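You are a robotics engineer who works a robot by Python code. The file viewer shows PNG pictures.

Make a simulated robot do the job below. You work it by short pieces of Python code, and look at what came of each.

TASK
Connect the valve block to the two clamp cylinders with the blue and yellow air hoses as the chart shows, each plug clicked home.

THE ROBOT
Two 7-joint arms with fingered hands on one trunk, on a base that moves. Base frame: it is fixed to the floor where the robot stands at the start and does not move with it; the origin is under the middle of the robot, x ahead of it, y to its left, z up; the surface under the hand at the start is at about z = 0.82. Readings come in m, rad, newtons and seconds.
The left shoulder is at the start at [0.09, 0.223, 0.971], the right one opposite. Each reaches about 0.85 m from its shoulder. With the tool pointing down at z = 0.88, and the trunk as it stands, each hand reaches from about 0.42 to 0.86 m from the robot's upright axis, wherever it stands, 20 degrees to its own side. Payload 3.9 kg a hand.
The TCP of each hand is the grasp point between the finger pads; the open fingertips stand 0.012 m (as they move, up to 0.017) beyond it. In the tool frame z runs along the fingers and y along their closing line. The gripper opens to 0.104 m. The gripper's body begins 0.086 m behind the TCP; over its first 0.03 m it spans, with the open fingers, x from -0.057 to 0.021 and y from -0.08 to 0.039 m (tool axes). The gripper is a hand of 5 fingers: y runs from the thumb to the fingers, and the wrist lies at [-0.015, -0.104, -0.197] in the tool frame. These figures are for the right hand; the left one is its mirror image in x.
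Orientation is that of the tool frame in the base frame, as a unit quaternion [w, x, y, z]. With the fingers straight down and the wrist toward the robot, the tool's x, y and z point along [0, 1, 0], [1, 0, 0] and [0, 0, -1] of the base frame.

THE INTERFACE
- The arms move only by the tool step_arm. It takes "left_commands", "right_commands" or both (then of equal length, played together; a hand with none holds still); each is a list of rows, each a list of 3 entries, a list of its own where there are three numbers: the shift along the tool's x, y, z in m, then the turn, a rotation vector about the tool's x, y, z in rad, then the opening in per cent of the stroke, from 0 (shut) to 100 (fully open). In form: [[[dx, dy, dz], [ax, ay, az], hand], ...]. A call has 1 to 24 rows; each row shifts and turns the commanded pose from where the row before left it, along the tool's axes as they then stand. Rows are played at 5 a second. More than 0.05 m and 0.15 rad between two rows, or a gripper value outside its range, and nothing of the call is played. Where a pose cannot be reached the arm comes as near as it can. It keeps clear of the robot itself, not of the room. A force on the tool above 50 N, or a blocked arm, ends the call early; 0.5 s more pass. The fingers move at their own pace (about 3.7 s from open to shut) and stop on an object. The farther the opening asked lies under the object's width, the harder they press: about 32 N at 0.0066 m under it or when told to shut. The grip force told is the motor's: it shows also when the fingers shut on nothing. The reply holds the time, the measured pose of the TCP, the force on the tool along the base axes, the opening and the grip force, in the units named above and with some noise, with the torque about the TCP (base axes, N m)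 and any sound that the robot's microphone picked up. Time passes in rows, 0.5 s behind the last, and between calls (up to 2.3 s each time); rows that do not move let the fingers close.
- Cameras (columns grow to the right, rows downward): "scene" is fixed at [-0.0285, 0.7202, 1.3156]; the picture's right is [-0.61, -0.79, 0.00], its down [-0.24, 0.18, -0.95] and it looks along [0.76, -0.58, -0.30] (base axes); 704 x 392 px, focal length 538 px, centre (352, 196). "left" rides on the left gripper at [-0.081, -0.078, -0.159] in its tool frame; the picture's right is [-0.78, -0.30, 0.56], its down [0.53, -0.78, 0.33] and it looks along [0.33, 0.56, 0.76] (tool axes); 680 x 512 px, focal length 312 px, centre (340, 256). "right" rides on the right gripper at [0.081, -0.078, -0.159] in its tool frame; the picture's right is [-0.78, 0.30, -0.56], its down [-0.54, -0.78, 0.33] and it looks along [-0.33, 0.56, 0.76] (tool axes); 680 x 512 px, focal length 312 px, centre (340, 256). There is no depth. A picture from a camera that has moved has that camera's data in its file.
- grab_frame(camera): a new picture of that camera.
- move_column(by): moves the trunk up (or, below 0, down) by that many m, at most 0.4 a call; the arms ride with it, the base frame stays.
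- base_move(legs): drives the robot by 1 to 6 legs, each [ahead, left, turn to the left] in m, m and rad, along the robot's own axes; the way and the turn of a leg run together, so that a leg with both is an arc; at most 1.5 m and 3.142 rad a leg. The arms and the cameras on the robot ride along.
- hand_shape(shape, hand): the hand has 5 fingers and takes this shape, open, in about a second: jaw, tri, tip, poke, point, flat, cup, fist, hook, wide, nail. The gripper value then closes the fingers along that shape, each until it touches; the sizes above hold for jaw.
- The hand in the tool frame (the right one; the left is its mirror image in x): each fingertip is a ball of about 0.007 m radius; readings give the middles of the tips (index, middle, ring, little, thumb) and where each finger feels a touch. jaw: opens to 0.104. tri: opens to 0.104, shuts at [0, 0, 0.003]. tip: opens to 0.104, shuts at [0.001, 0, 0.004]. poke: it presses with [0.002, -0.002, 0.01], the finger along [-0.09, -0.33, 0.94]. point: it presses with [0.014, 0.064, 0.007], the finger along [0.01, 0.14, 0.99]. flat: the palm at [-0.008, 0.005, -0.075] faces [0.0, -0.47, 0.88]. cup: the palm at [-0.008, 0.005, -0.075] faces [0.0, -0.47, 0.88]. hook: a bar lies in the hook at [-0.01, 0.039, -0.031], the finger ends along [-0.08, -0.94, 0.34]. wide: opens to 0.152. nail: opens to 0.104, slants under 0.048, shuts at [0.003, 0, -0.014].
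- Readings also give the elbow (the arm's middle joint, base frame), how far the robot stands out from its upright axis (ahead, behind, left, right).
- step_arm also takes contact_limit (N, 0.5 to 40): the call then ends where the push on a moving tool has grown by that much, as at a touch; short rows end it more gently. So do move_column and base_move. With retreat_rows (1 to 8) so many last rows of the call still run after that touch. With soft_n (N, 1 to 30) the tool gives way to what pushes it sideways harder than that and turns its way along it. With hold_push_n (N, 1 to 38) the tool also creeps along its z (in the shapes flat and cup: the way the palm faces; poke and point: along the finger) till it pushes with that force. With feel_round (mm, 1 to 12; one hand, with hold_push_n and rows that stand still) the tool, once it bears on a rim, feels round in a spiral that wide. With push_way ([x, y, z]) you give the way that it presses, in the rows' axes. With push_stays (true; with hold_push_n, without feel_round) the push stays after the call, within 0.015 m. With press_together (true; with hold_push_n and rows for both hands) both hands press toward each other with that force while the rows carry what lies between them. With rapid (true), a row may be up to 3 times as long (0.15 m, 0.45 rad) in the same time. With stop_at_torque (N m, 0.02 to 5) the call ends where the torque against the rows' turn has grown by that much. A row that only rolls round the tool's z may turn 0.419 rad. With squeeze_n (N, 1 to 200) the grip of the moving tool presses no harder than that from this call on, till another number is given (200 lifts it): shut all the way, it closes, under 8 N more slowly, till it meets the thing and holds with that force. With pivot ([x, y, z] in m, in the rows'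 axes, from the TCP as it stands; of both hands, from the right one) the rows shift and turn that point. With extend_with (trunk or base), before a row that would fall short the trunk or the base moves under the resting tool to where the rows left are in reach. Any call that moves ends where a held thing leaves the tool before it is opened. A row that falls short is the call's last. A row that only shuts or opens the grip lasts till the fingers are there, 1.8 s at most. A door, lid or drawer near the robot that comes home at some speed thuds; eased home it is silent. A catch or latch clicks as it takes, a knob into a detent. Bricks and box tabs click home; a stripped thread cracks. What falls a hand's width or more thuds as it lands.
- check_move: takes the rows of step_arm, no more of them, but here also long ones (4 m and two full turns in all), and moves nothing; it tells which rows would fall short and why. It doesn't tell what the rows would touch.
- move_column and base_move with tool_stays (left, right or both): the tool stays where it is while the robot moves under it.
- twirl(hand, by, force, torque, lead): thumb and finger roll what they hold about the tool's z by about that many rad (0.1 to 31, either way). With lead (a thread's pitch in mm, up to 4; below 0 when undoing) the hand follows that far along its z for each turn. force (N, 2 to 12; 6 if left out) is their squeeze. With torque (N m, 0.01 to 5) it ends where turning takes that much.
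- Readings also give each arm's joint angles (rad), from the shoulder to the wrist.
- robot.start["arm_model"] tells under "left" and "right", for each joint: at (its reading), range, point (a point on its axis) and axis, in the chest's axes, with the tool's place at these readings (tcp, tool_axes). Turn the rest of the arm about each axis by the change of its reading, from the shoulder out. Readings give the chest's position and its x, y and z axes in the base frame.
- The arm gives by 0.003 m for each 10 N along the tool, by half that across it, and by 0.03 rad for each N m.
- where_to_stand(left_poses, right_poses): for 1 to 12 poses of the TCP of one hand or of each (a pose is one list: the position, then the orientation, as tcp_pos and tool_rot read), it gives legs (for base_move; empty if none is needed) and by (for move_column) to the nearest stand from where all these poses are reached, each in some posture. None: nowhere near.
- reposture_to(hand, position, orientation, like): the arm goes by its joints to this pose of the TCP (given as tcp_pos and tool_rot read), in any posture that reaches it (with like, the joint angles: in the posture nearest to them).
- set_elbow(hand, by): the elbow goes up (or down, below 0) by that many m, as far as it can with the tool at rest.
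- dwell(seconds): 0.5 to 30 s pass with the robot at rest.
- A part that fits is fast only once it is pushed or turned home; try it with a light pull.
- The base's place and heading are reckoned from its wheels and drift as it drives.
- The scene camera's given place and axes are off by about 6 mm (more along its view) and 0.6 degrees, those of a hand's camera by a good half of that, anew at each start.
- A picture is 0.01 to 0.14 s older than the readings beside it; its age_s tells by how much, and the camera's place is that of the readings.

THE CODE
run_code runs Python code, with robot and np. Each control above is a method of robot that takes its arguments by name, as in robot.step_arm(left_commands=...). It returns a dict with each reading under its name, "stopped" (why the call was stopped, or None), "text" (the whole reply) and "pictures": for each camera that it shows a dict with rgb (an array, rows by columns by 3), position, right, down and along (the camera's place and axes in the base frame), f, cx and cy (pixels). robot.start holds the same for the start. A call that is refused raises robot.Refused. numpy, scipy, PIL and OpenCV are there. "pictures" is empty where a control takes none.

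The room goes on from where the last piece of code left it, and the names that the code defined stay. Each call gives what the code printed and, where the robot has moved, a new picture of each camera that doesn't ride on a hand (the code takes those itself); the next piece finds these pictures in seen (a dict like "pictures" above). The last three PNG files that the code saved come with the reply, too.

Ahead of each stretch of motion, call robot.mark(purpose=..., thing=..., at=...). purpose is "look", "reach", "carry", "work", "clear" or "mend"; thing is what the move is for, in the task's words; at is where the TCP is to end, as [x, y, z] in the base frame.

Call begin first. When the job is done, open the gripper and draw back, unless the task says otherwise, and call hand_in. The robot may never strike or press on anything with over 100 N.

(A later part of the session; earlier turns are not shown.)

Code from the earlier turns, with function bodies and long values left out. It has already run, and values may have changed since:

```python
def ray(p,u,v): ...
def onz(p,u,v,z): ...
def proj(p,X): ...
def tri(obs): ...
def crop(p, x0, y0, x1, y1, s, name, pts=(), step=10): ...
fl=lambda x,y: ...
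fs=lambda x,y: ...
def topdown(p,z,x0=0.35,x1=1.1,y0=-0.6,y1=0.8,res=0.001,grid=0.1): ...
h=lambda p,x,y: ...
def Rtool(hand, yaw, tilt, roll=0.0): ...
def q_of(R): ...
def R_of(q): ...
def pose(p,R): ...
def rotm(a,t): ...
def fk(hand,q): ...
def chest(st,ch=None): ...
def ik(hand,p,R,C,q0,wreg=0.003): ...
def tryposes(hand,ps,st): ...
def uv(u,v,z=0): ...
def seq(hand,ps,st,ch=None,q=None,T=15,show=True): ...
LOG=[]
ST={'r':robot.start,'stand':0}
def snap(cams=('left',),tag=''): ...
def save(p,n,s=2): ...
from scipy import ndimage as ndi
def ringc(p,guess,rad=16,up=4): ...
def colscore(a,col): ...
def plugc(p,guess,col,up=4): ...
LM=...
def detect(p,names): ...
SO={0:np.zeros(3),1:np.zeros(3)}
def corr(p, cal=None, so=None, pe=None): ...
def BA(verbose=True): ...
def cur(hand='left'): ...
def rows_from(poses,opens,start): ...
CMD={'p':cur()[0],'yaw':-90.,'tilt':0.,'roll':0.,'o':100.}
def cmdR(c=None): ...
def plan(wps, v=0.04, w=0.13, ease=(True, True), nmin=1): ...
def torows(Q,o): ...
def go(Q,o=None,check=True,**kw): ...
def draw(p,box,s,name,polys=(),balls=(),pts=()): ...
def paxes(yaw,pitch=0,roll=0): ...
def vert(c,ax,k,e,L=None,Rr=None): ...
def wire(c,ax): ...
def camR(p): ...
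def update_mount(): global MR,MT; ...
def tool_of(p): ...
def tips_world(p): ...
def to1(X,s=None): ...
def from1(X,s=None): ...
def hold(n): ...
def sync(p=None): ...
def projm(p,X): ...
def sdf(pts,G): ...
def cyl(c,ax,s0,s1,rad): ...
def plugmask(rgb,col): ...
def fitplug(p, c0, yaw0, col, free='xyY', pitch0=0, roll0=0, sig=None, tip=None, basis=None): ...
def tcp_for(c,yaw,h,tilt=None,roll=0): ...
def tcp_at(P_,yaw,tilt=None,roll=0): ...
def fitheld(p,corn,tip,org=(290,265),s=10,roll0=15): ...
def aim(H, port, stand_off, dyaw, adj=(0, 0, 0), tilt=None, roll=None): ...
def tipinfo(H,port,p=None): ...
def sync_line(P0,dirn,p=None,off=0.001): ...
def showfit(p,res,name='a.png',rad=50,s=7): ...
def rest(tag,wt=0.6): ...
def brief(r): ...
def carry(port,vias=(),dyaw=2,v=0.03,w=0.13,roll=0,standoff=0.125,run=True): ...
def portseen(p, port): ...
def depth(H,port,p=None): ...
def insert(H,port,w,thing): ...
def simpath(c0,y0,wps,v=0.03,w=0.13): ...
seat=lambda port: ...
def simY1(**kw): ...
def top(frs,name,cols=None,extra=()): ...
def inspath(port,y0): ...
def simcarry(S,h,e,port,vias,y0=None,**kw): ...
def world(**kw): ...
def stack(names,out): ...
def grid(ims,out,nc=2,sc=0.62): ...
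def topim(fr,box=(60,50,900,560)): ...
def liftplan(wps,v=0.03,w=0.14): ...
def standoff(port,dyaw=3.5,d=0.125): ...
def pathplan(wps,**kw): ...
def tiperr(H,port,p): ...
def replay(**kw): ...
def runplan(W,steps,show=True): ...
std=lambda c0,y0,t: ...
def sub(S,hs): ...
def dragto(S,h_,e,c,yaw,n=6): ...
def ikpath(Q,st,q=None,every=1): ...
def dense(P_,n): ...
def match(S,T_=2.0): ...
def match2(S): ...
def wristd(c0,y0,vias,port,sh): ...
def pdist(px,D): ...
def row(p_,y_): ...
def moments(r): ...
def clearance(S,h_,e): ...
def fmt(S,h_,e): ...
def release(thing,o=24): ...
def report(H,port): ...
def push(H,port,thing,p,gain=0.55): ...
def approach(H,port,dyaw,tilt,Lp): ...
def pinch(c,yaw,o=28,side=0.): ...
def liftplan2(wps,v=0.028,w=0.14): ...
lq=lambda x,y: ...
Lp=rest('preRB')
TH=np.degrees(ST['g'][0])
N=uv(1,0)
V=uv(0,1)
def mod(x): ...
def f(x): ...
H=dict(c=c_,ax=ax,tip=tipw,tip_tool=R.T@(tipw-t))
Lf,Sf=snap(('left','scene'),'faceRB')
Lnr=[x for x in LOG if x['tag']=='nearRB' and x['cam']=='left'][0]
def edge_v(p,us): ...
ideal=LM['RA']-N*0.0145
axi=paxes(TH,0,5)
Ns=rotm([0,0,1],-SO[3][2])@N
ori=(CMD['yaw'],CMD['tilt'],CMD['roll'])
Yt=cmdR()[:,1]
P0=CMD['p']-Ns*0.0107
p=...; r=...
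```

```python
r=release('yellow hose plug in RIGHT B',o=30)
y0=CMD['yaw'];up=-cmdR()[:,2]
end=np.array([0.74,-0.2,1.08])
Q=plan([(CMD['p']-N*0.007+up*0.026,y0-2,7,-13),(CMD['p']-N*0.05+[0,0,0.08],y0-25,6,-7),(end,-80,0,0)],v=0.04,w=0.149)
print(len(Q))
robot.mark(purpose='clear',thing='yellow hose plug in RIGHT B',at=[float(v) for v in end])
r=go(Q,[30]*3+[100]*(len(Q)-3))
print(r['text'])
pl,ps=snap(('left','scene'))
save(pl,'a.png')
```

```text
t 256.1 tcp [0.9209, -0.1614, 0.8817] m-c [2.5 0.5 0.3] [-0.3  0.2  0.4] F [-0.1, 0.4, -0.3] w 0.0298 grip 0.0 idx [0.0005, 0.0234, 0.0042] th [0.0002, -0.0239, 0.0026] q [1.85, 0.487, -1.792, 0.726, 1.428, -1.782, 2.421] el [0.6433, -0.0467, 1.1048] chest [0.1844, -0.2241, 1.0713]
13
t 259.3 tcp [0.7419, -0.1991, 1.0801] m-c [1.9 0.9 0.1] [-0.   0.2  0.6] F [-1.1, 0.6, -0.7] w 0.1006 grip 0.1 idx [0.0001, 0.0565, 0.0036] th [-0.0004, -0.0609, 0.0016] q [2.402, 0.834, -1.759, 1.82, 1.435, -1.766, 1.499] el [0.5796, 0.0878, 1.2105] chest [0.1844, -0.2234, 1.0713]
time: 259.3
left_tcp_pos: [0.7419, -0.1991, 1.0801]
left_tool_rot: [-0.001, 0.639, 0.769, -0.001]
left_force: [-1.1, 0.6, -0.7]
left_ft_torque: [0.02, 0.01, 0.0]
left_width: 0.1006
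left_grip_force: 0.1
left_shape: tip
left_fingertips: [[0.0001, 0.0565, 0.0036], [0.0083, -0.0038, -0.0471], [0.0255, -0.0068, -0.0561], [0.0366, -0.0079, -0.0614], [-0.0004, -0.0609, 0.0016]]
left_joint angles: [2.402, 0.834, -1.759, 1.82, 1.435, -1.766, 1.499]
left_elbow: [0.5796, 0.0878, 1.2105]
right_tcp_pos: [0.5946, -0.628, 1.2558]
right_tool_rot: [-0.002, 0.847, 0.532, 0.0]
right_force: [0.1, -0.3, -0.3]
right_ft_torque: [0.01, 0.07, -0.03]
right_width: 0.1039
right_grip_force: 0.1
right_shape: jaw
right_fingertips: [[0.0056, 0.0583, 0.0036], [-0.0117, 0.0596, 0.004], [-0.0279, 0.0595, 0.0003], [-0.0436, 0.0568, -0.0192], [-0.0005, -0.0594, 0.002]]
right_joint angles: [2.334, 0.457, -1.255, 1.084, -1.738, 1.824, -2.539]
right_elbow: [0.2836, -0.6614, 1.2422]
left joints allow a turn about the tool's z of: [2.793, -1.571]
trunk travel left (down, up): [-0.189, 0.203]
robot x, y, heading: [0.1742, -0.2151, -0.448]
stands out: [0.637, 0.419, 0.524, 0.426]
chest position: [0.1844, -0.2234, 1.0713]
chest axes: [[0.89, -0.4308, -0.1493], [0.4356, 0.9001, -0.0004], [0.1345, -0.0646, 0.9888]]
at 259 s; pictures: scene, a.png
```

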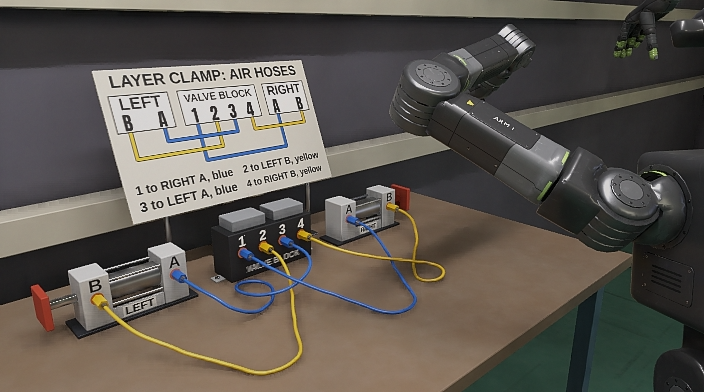

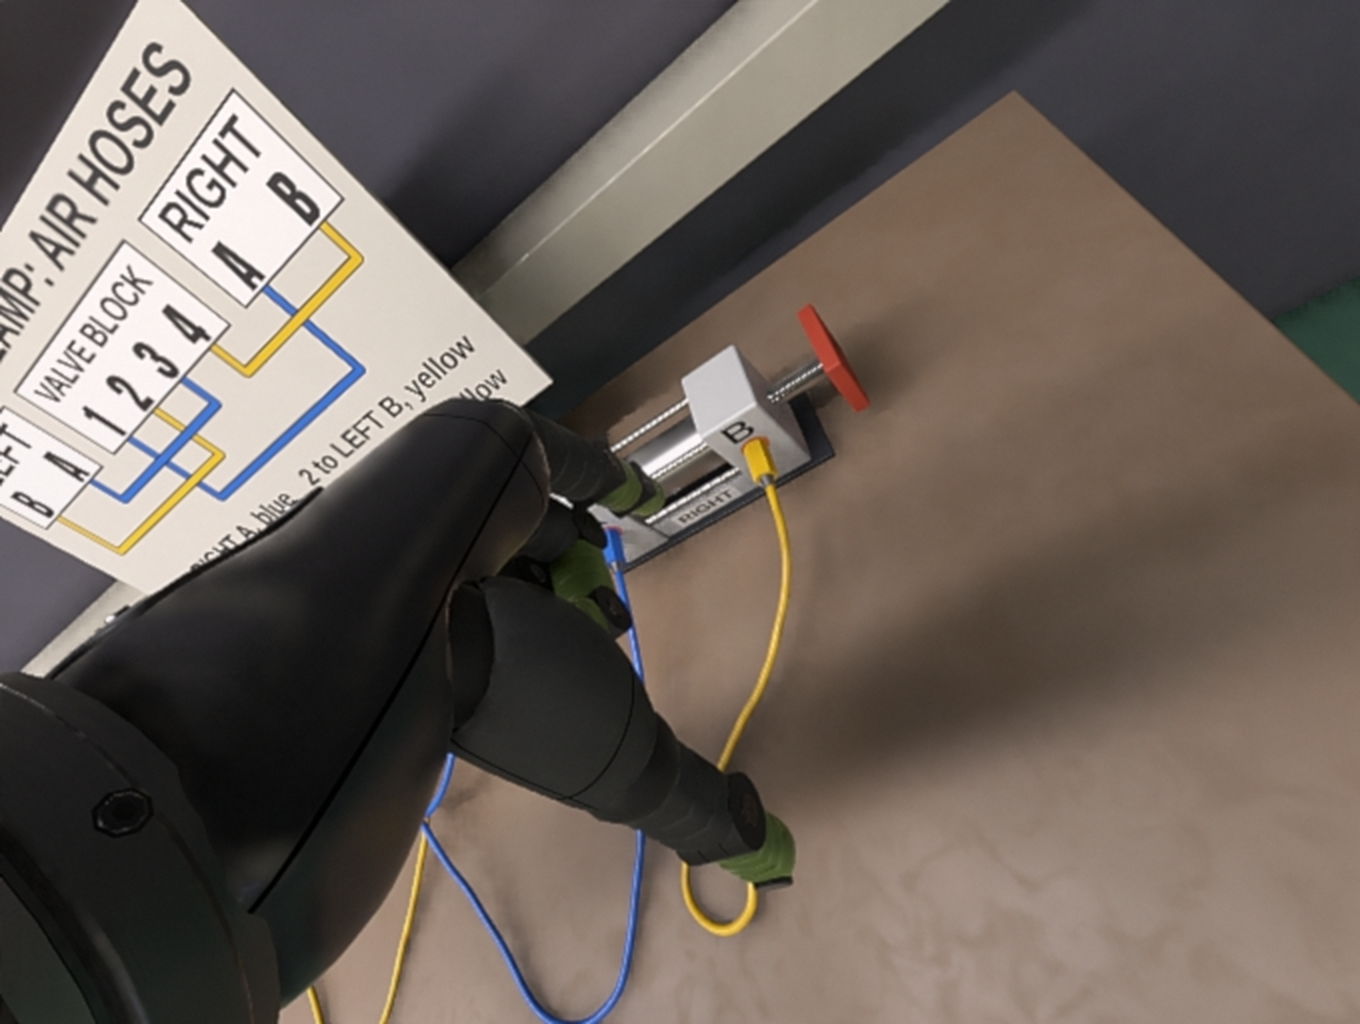

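```python
from PIL import Image
fr=[robot.grab_frame(camera='scene')['pictures']['scene']['rgb'].astype(float) for _ in range(6)]
m=np.clip(np.mean(fr,0),0,255).astype(np.uint8)
Image.fromarray(m[170:390,20:470]).resize((1800,880),Image.LANCZOS).save('a.png')
Image.fromarray(m[180:290,205:425]).resize((1760,880),Image.LANCZOS).save('b.png')
pr=robot.grab_frame(camera='right')['pictures']['right']
Image.fromarray(np.asarray(pr['rgb']).astype(np.uint8)).resize((1360,1024),Image.LANCZOS).save('c.png')
```

```text
at 259 s; pictures: a.png, b.png, c.png
```

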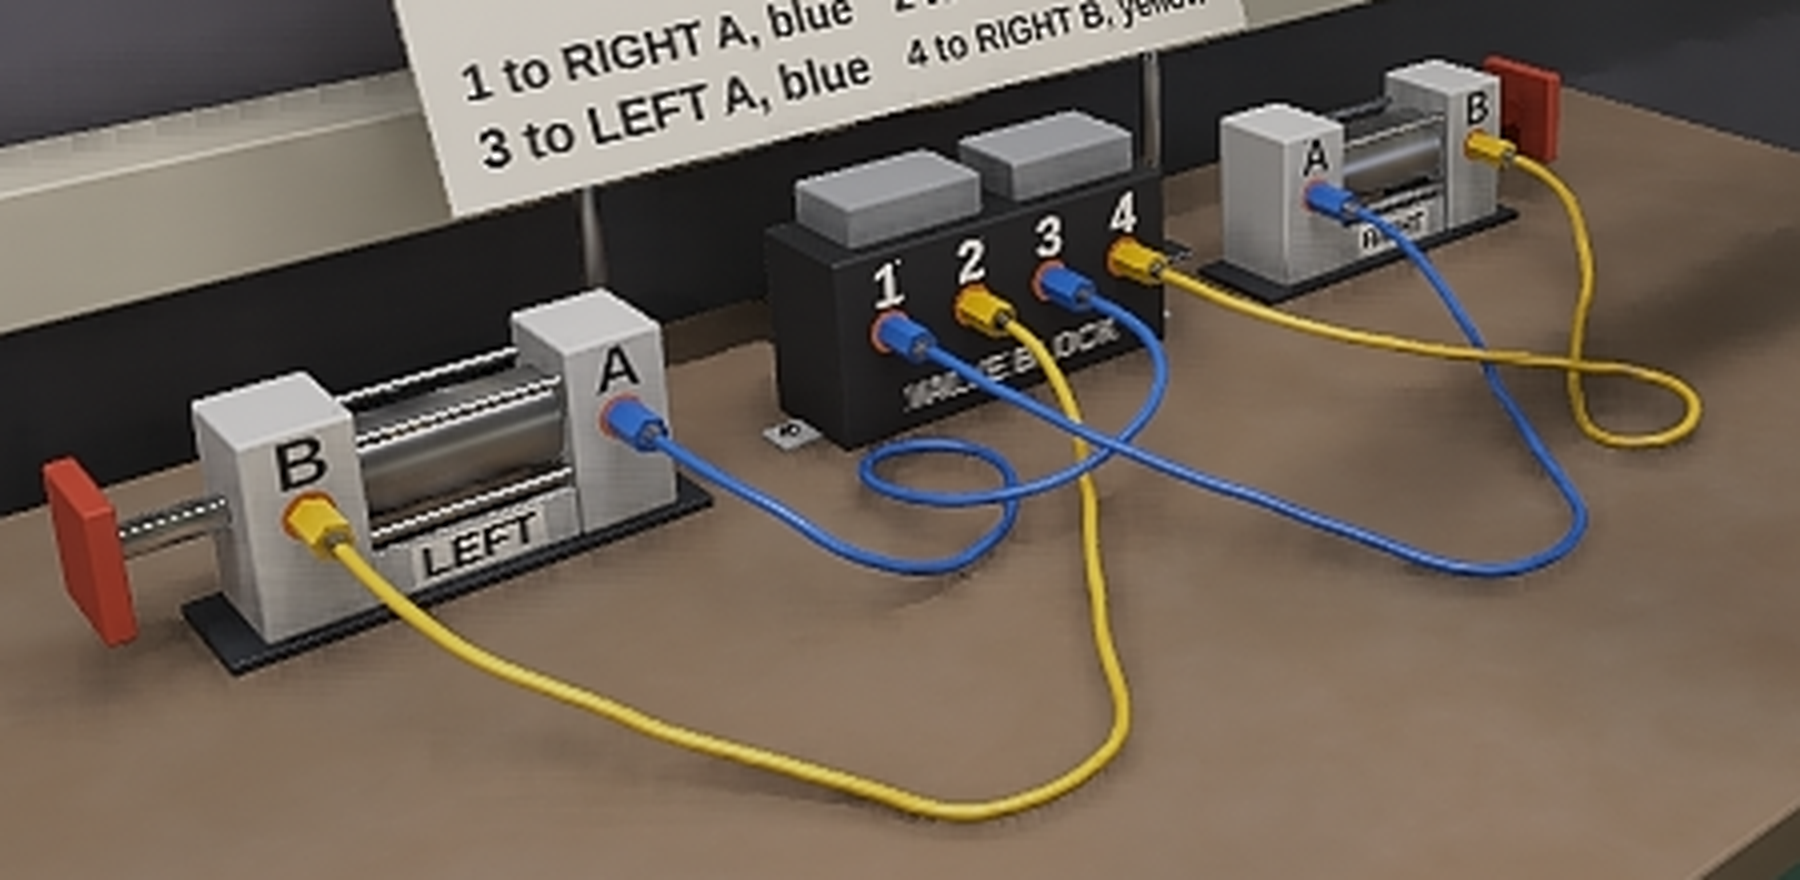

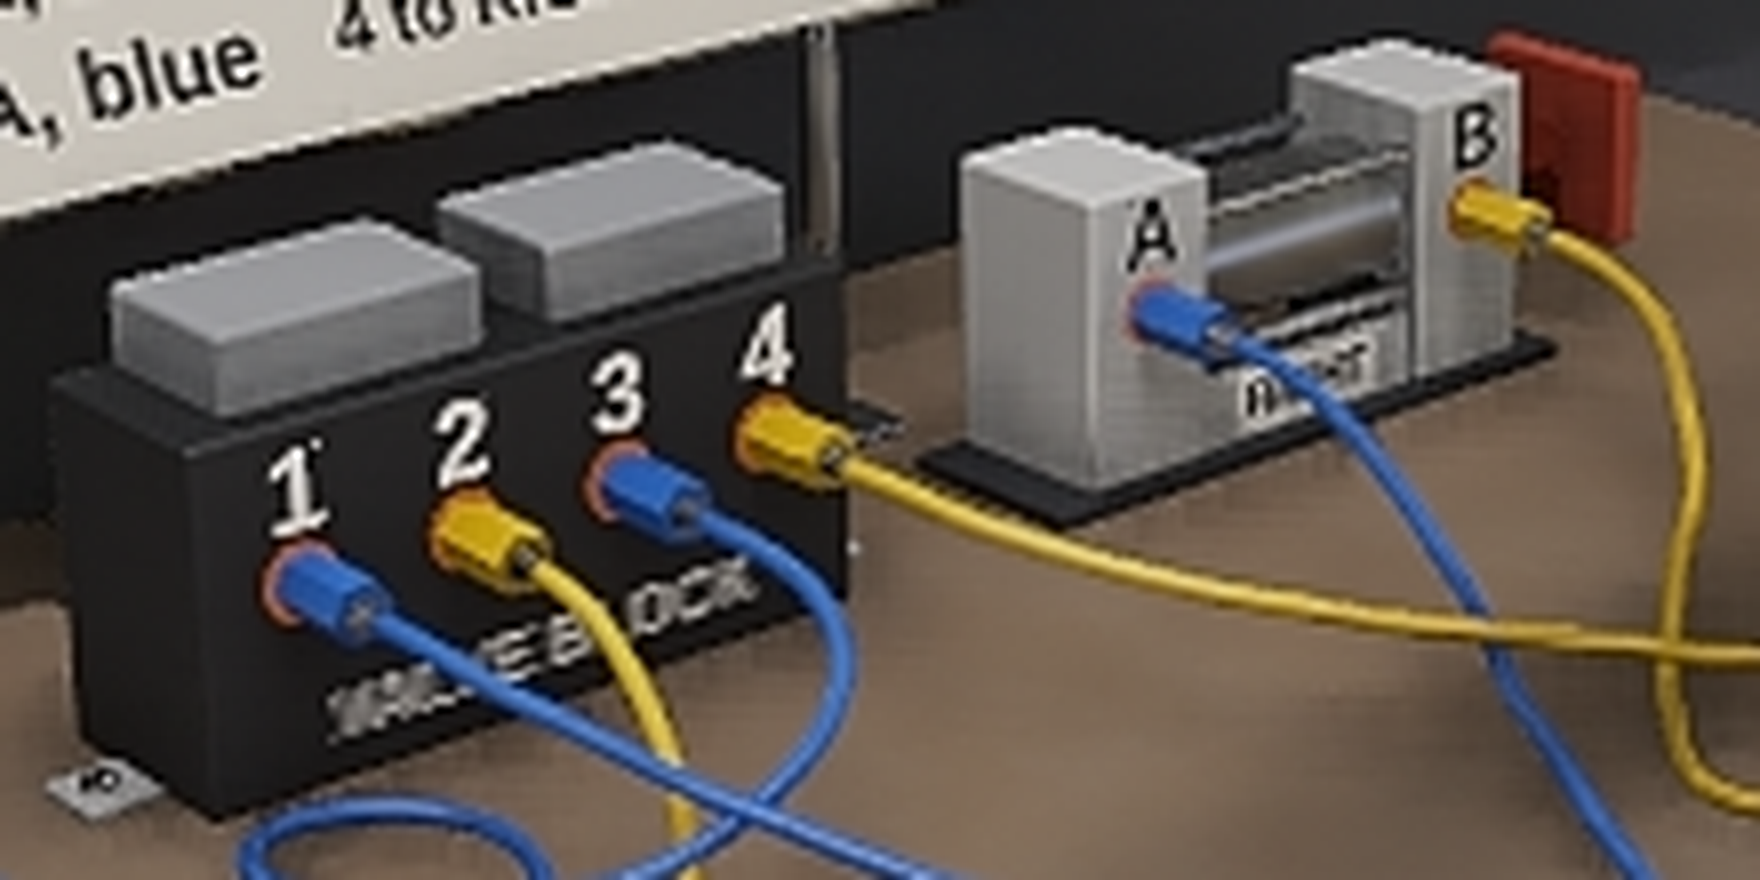

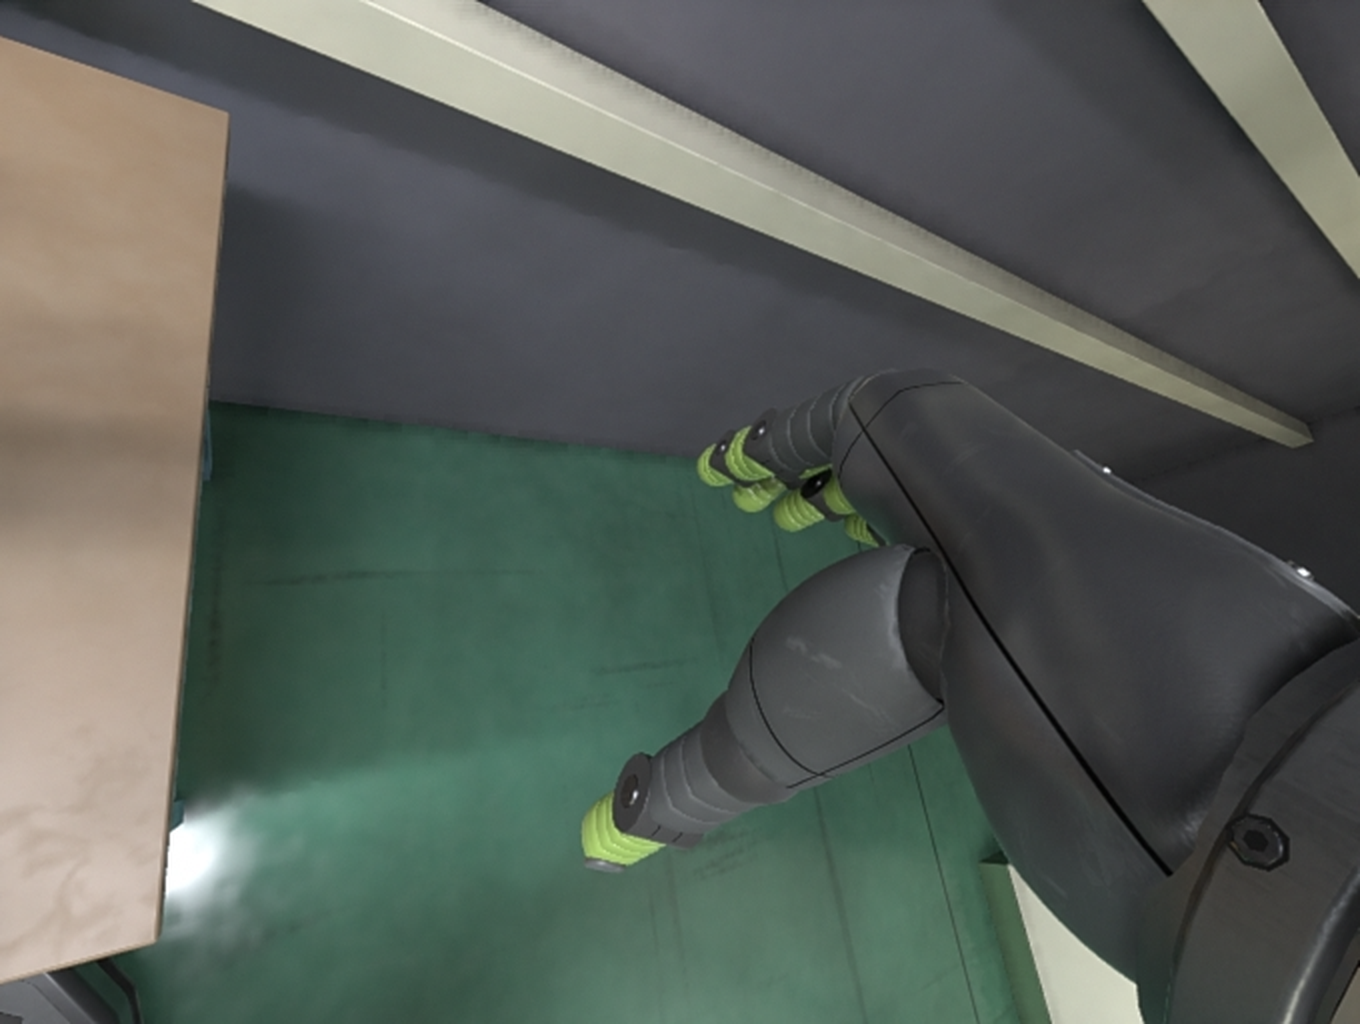

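Request:
hand_in()

```text
Handed in.
```

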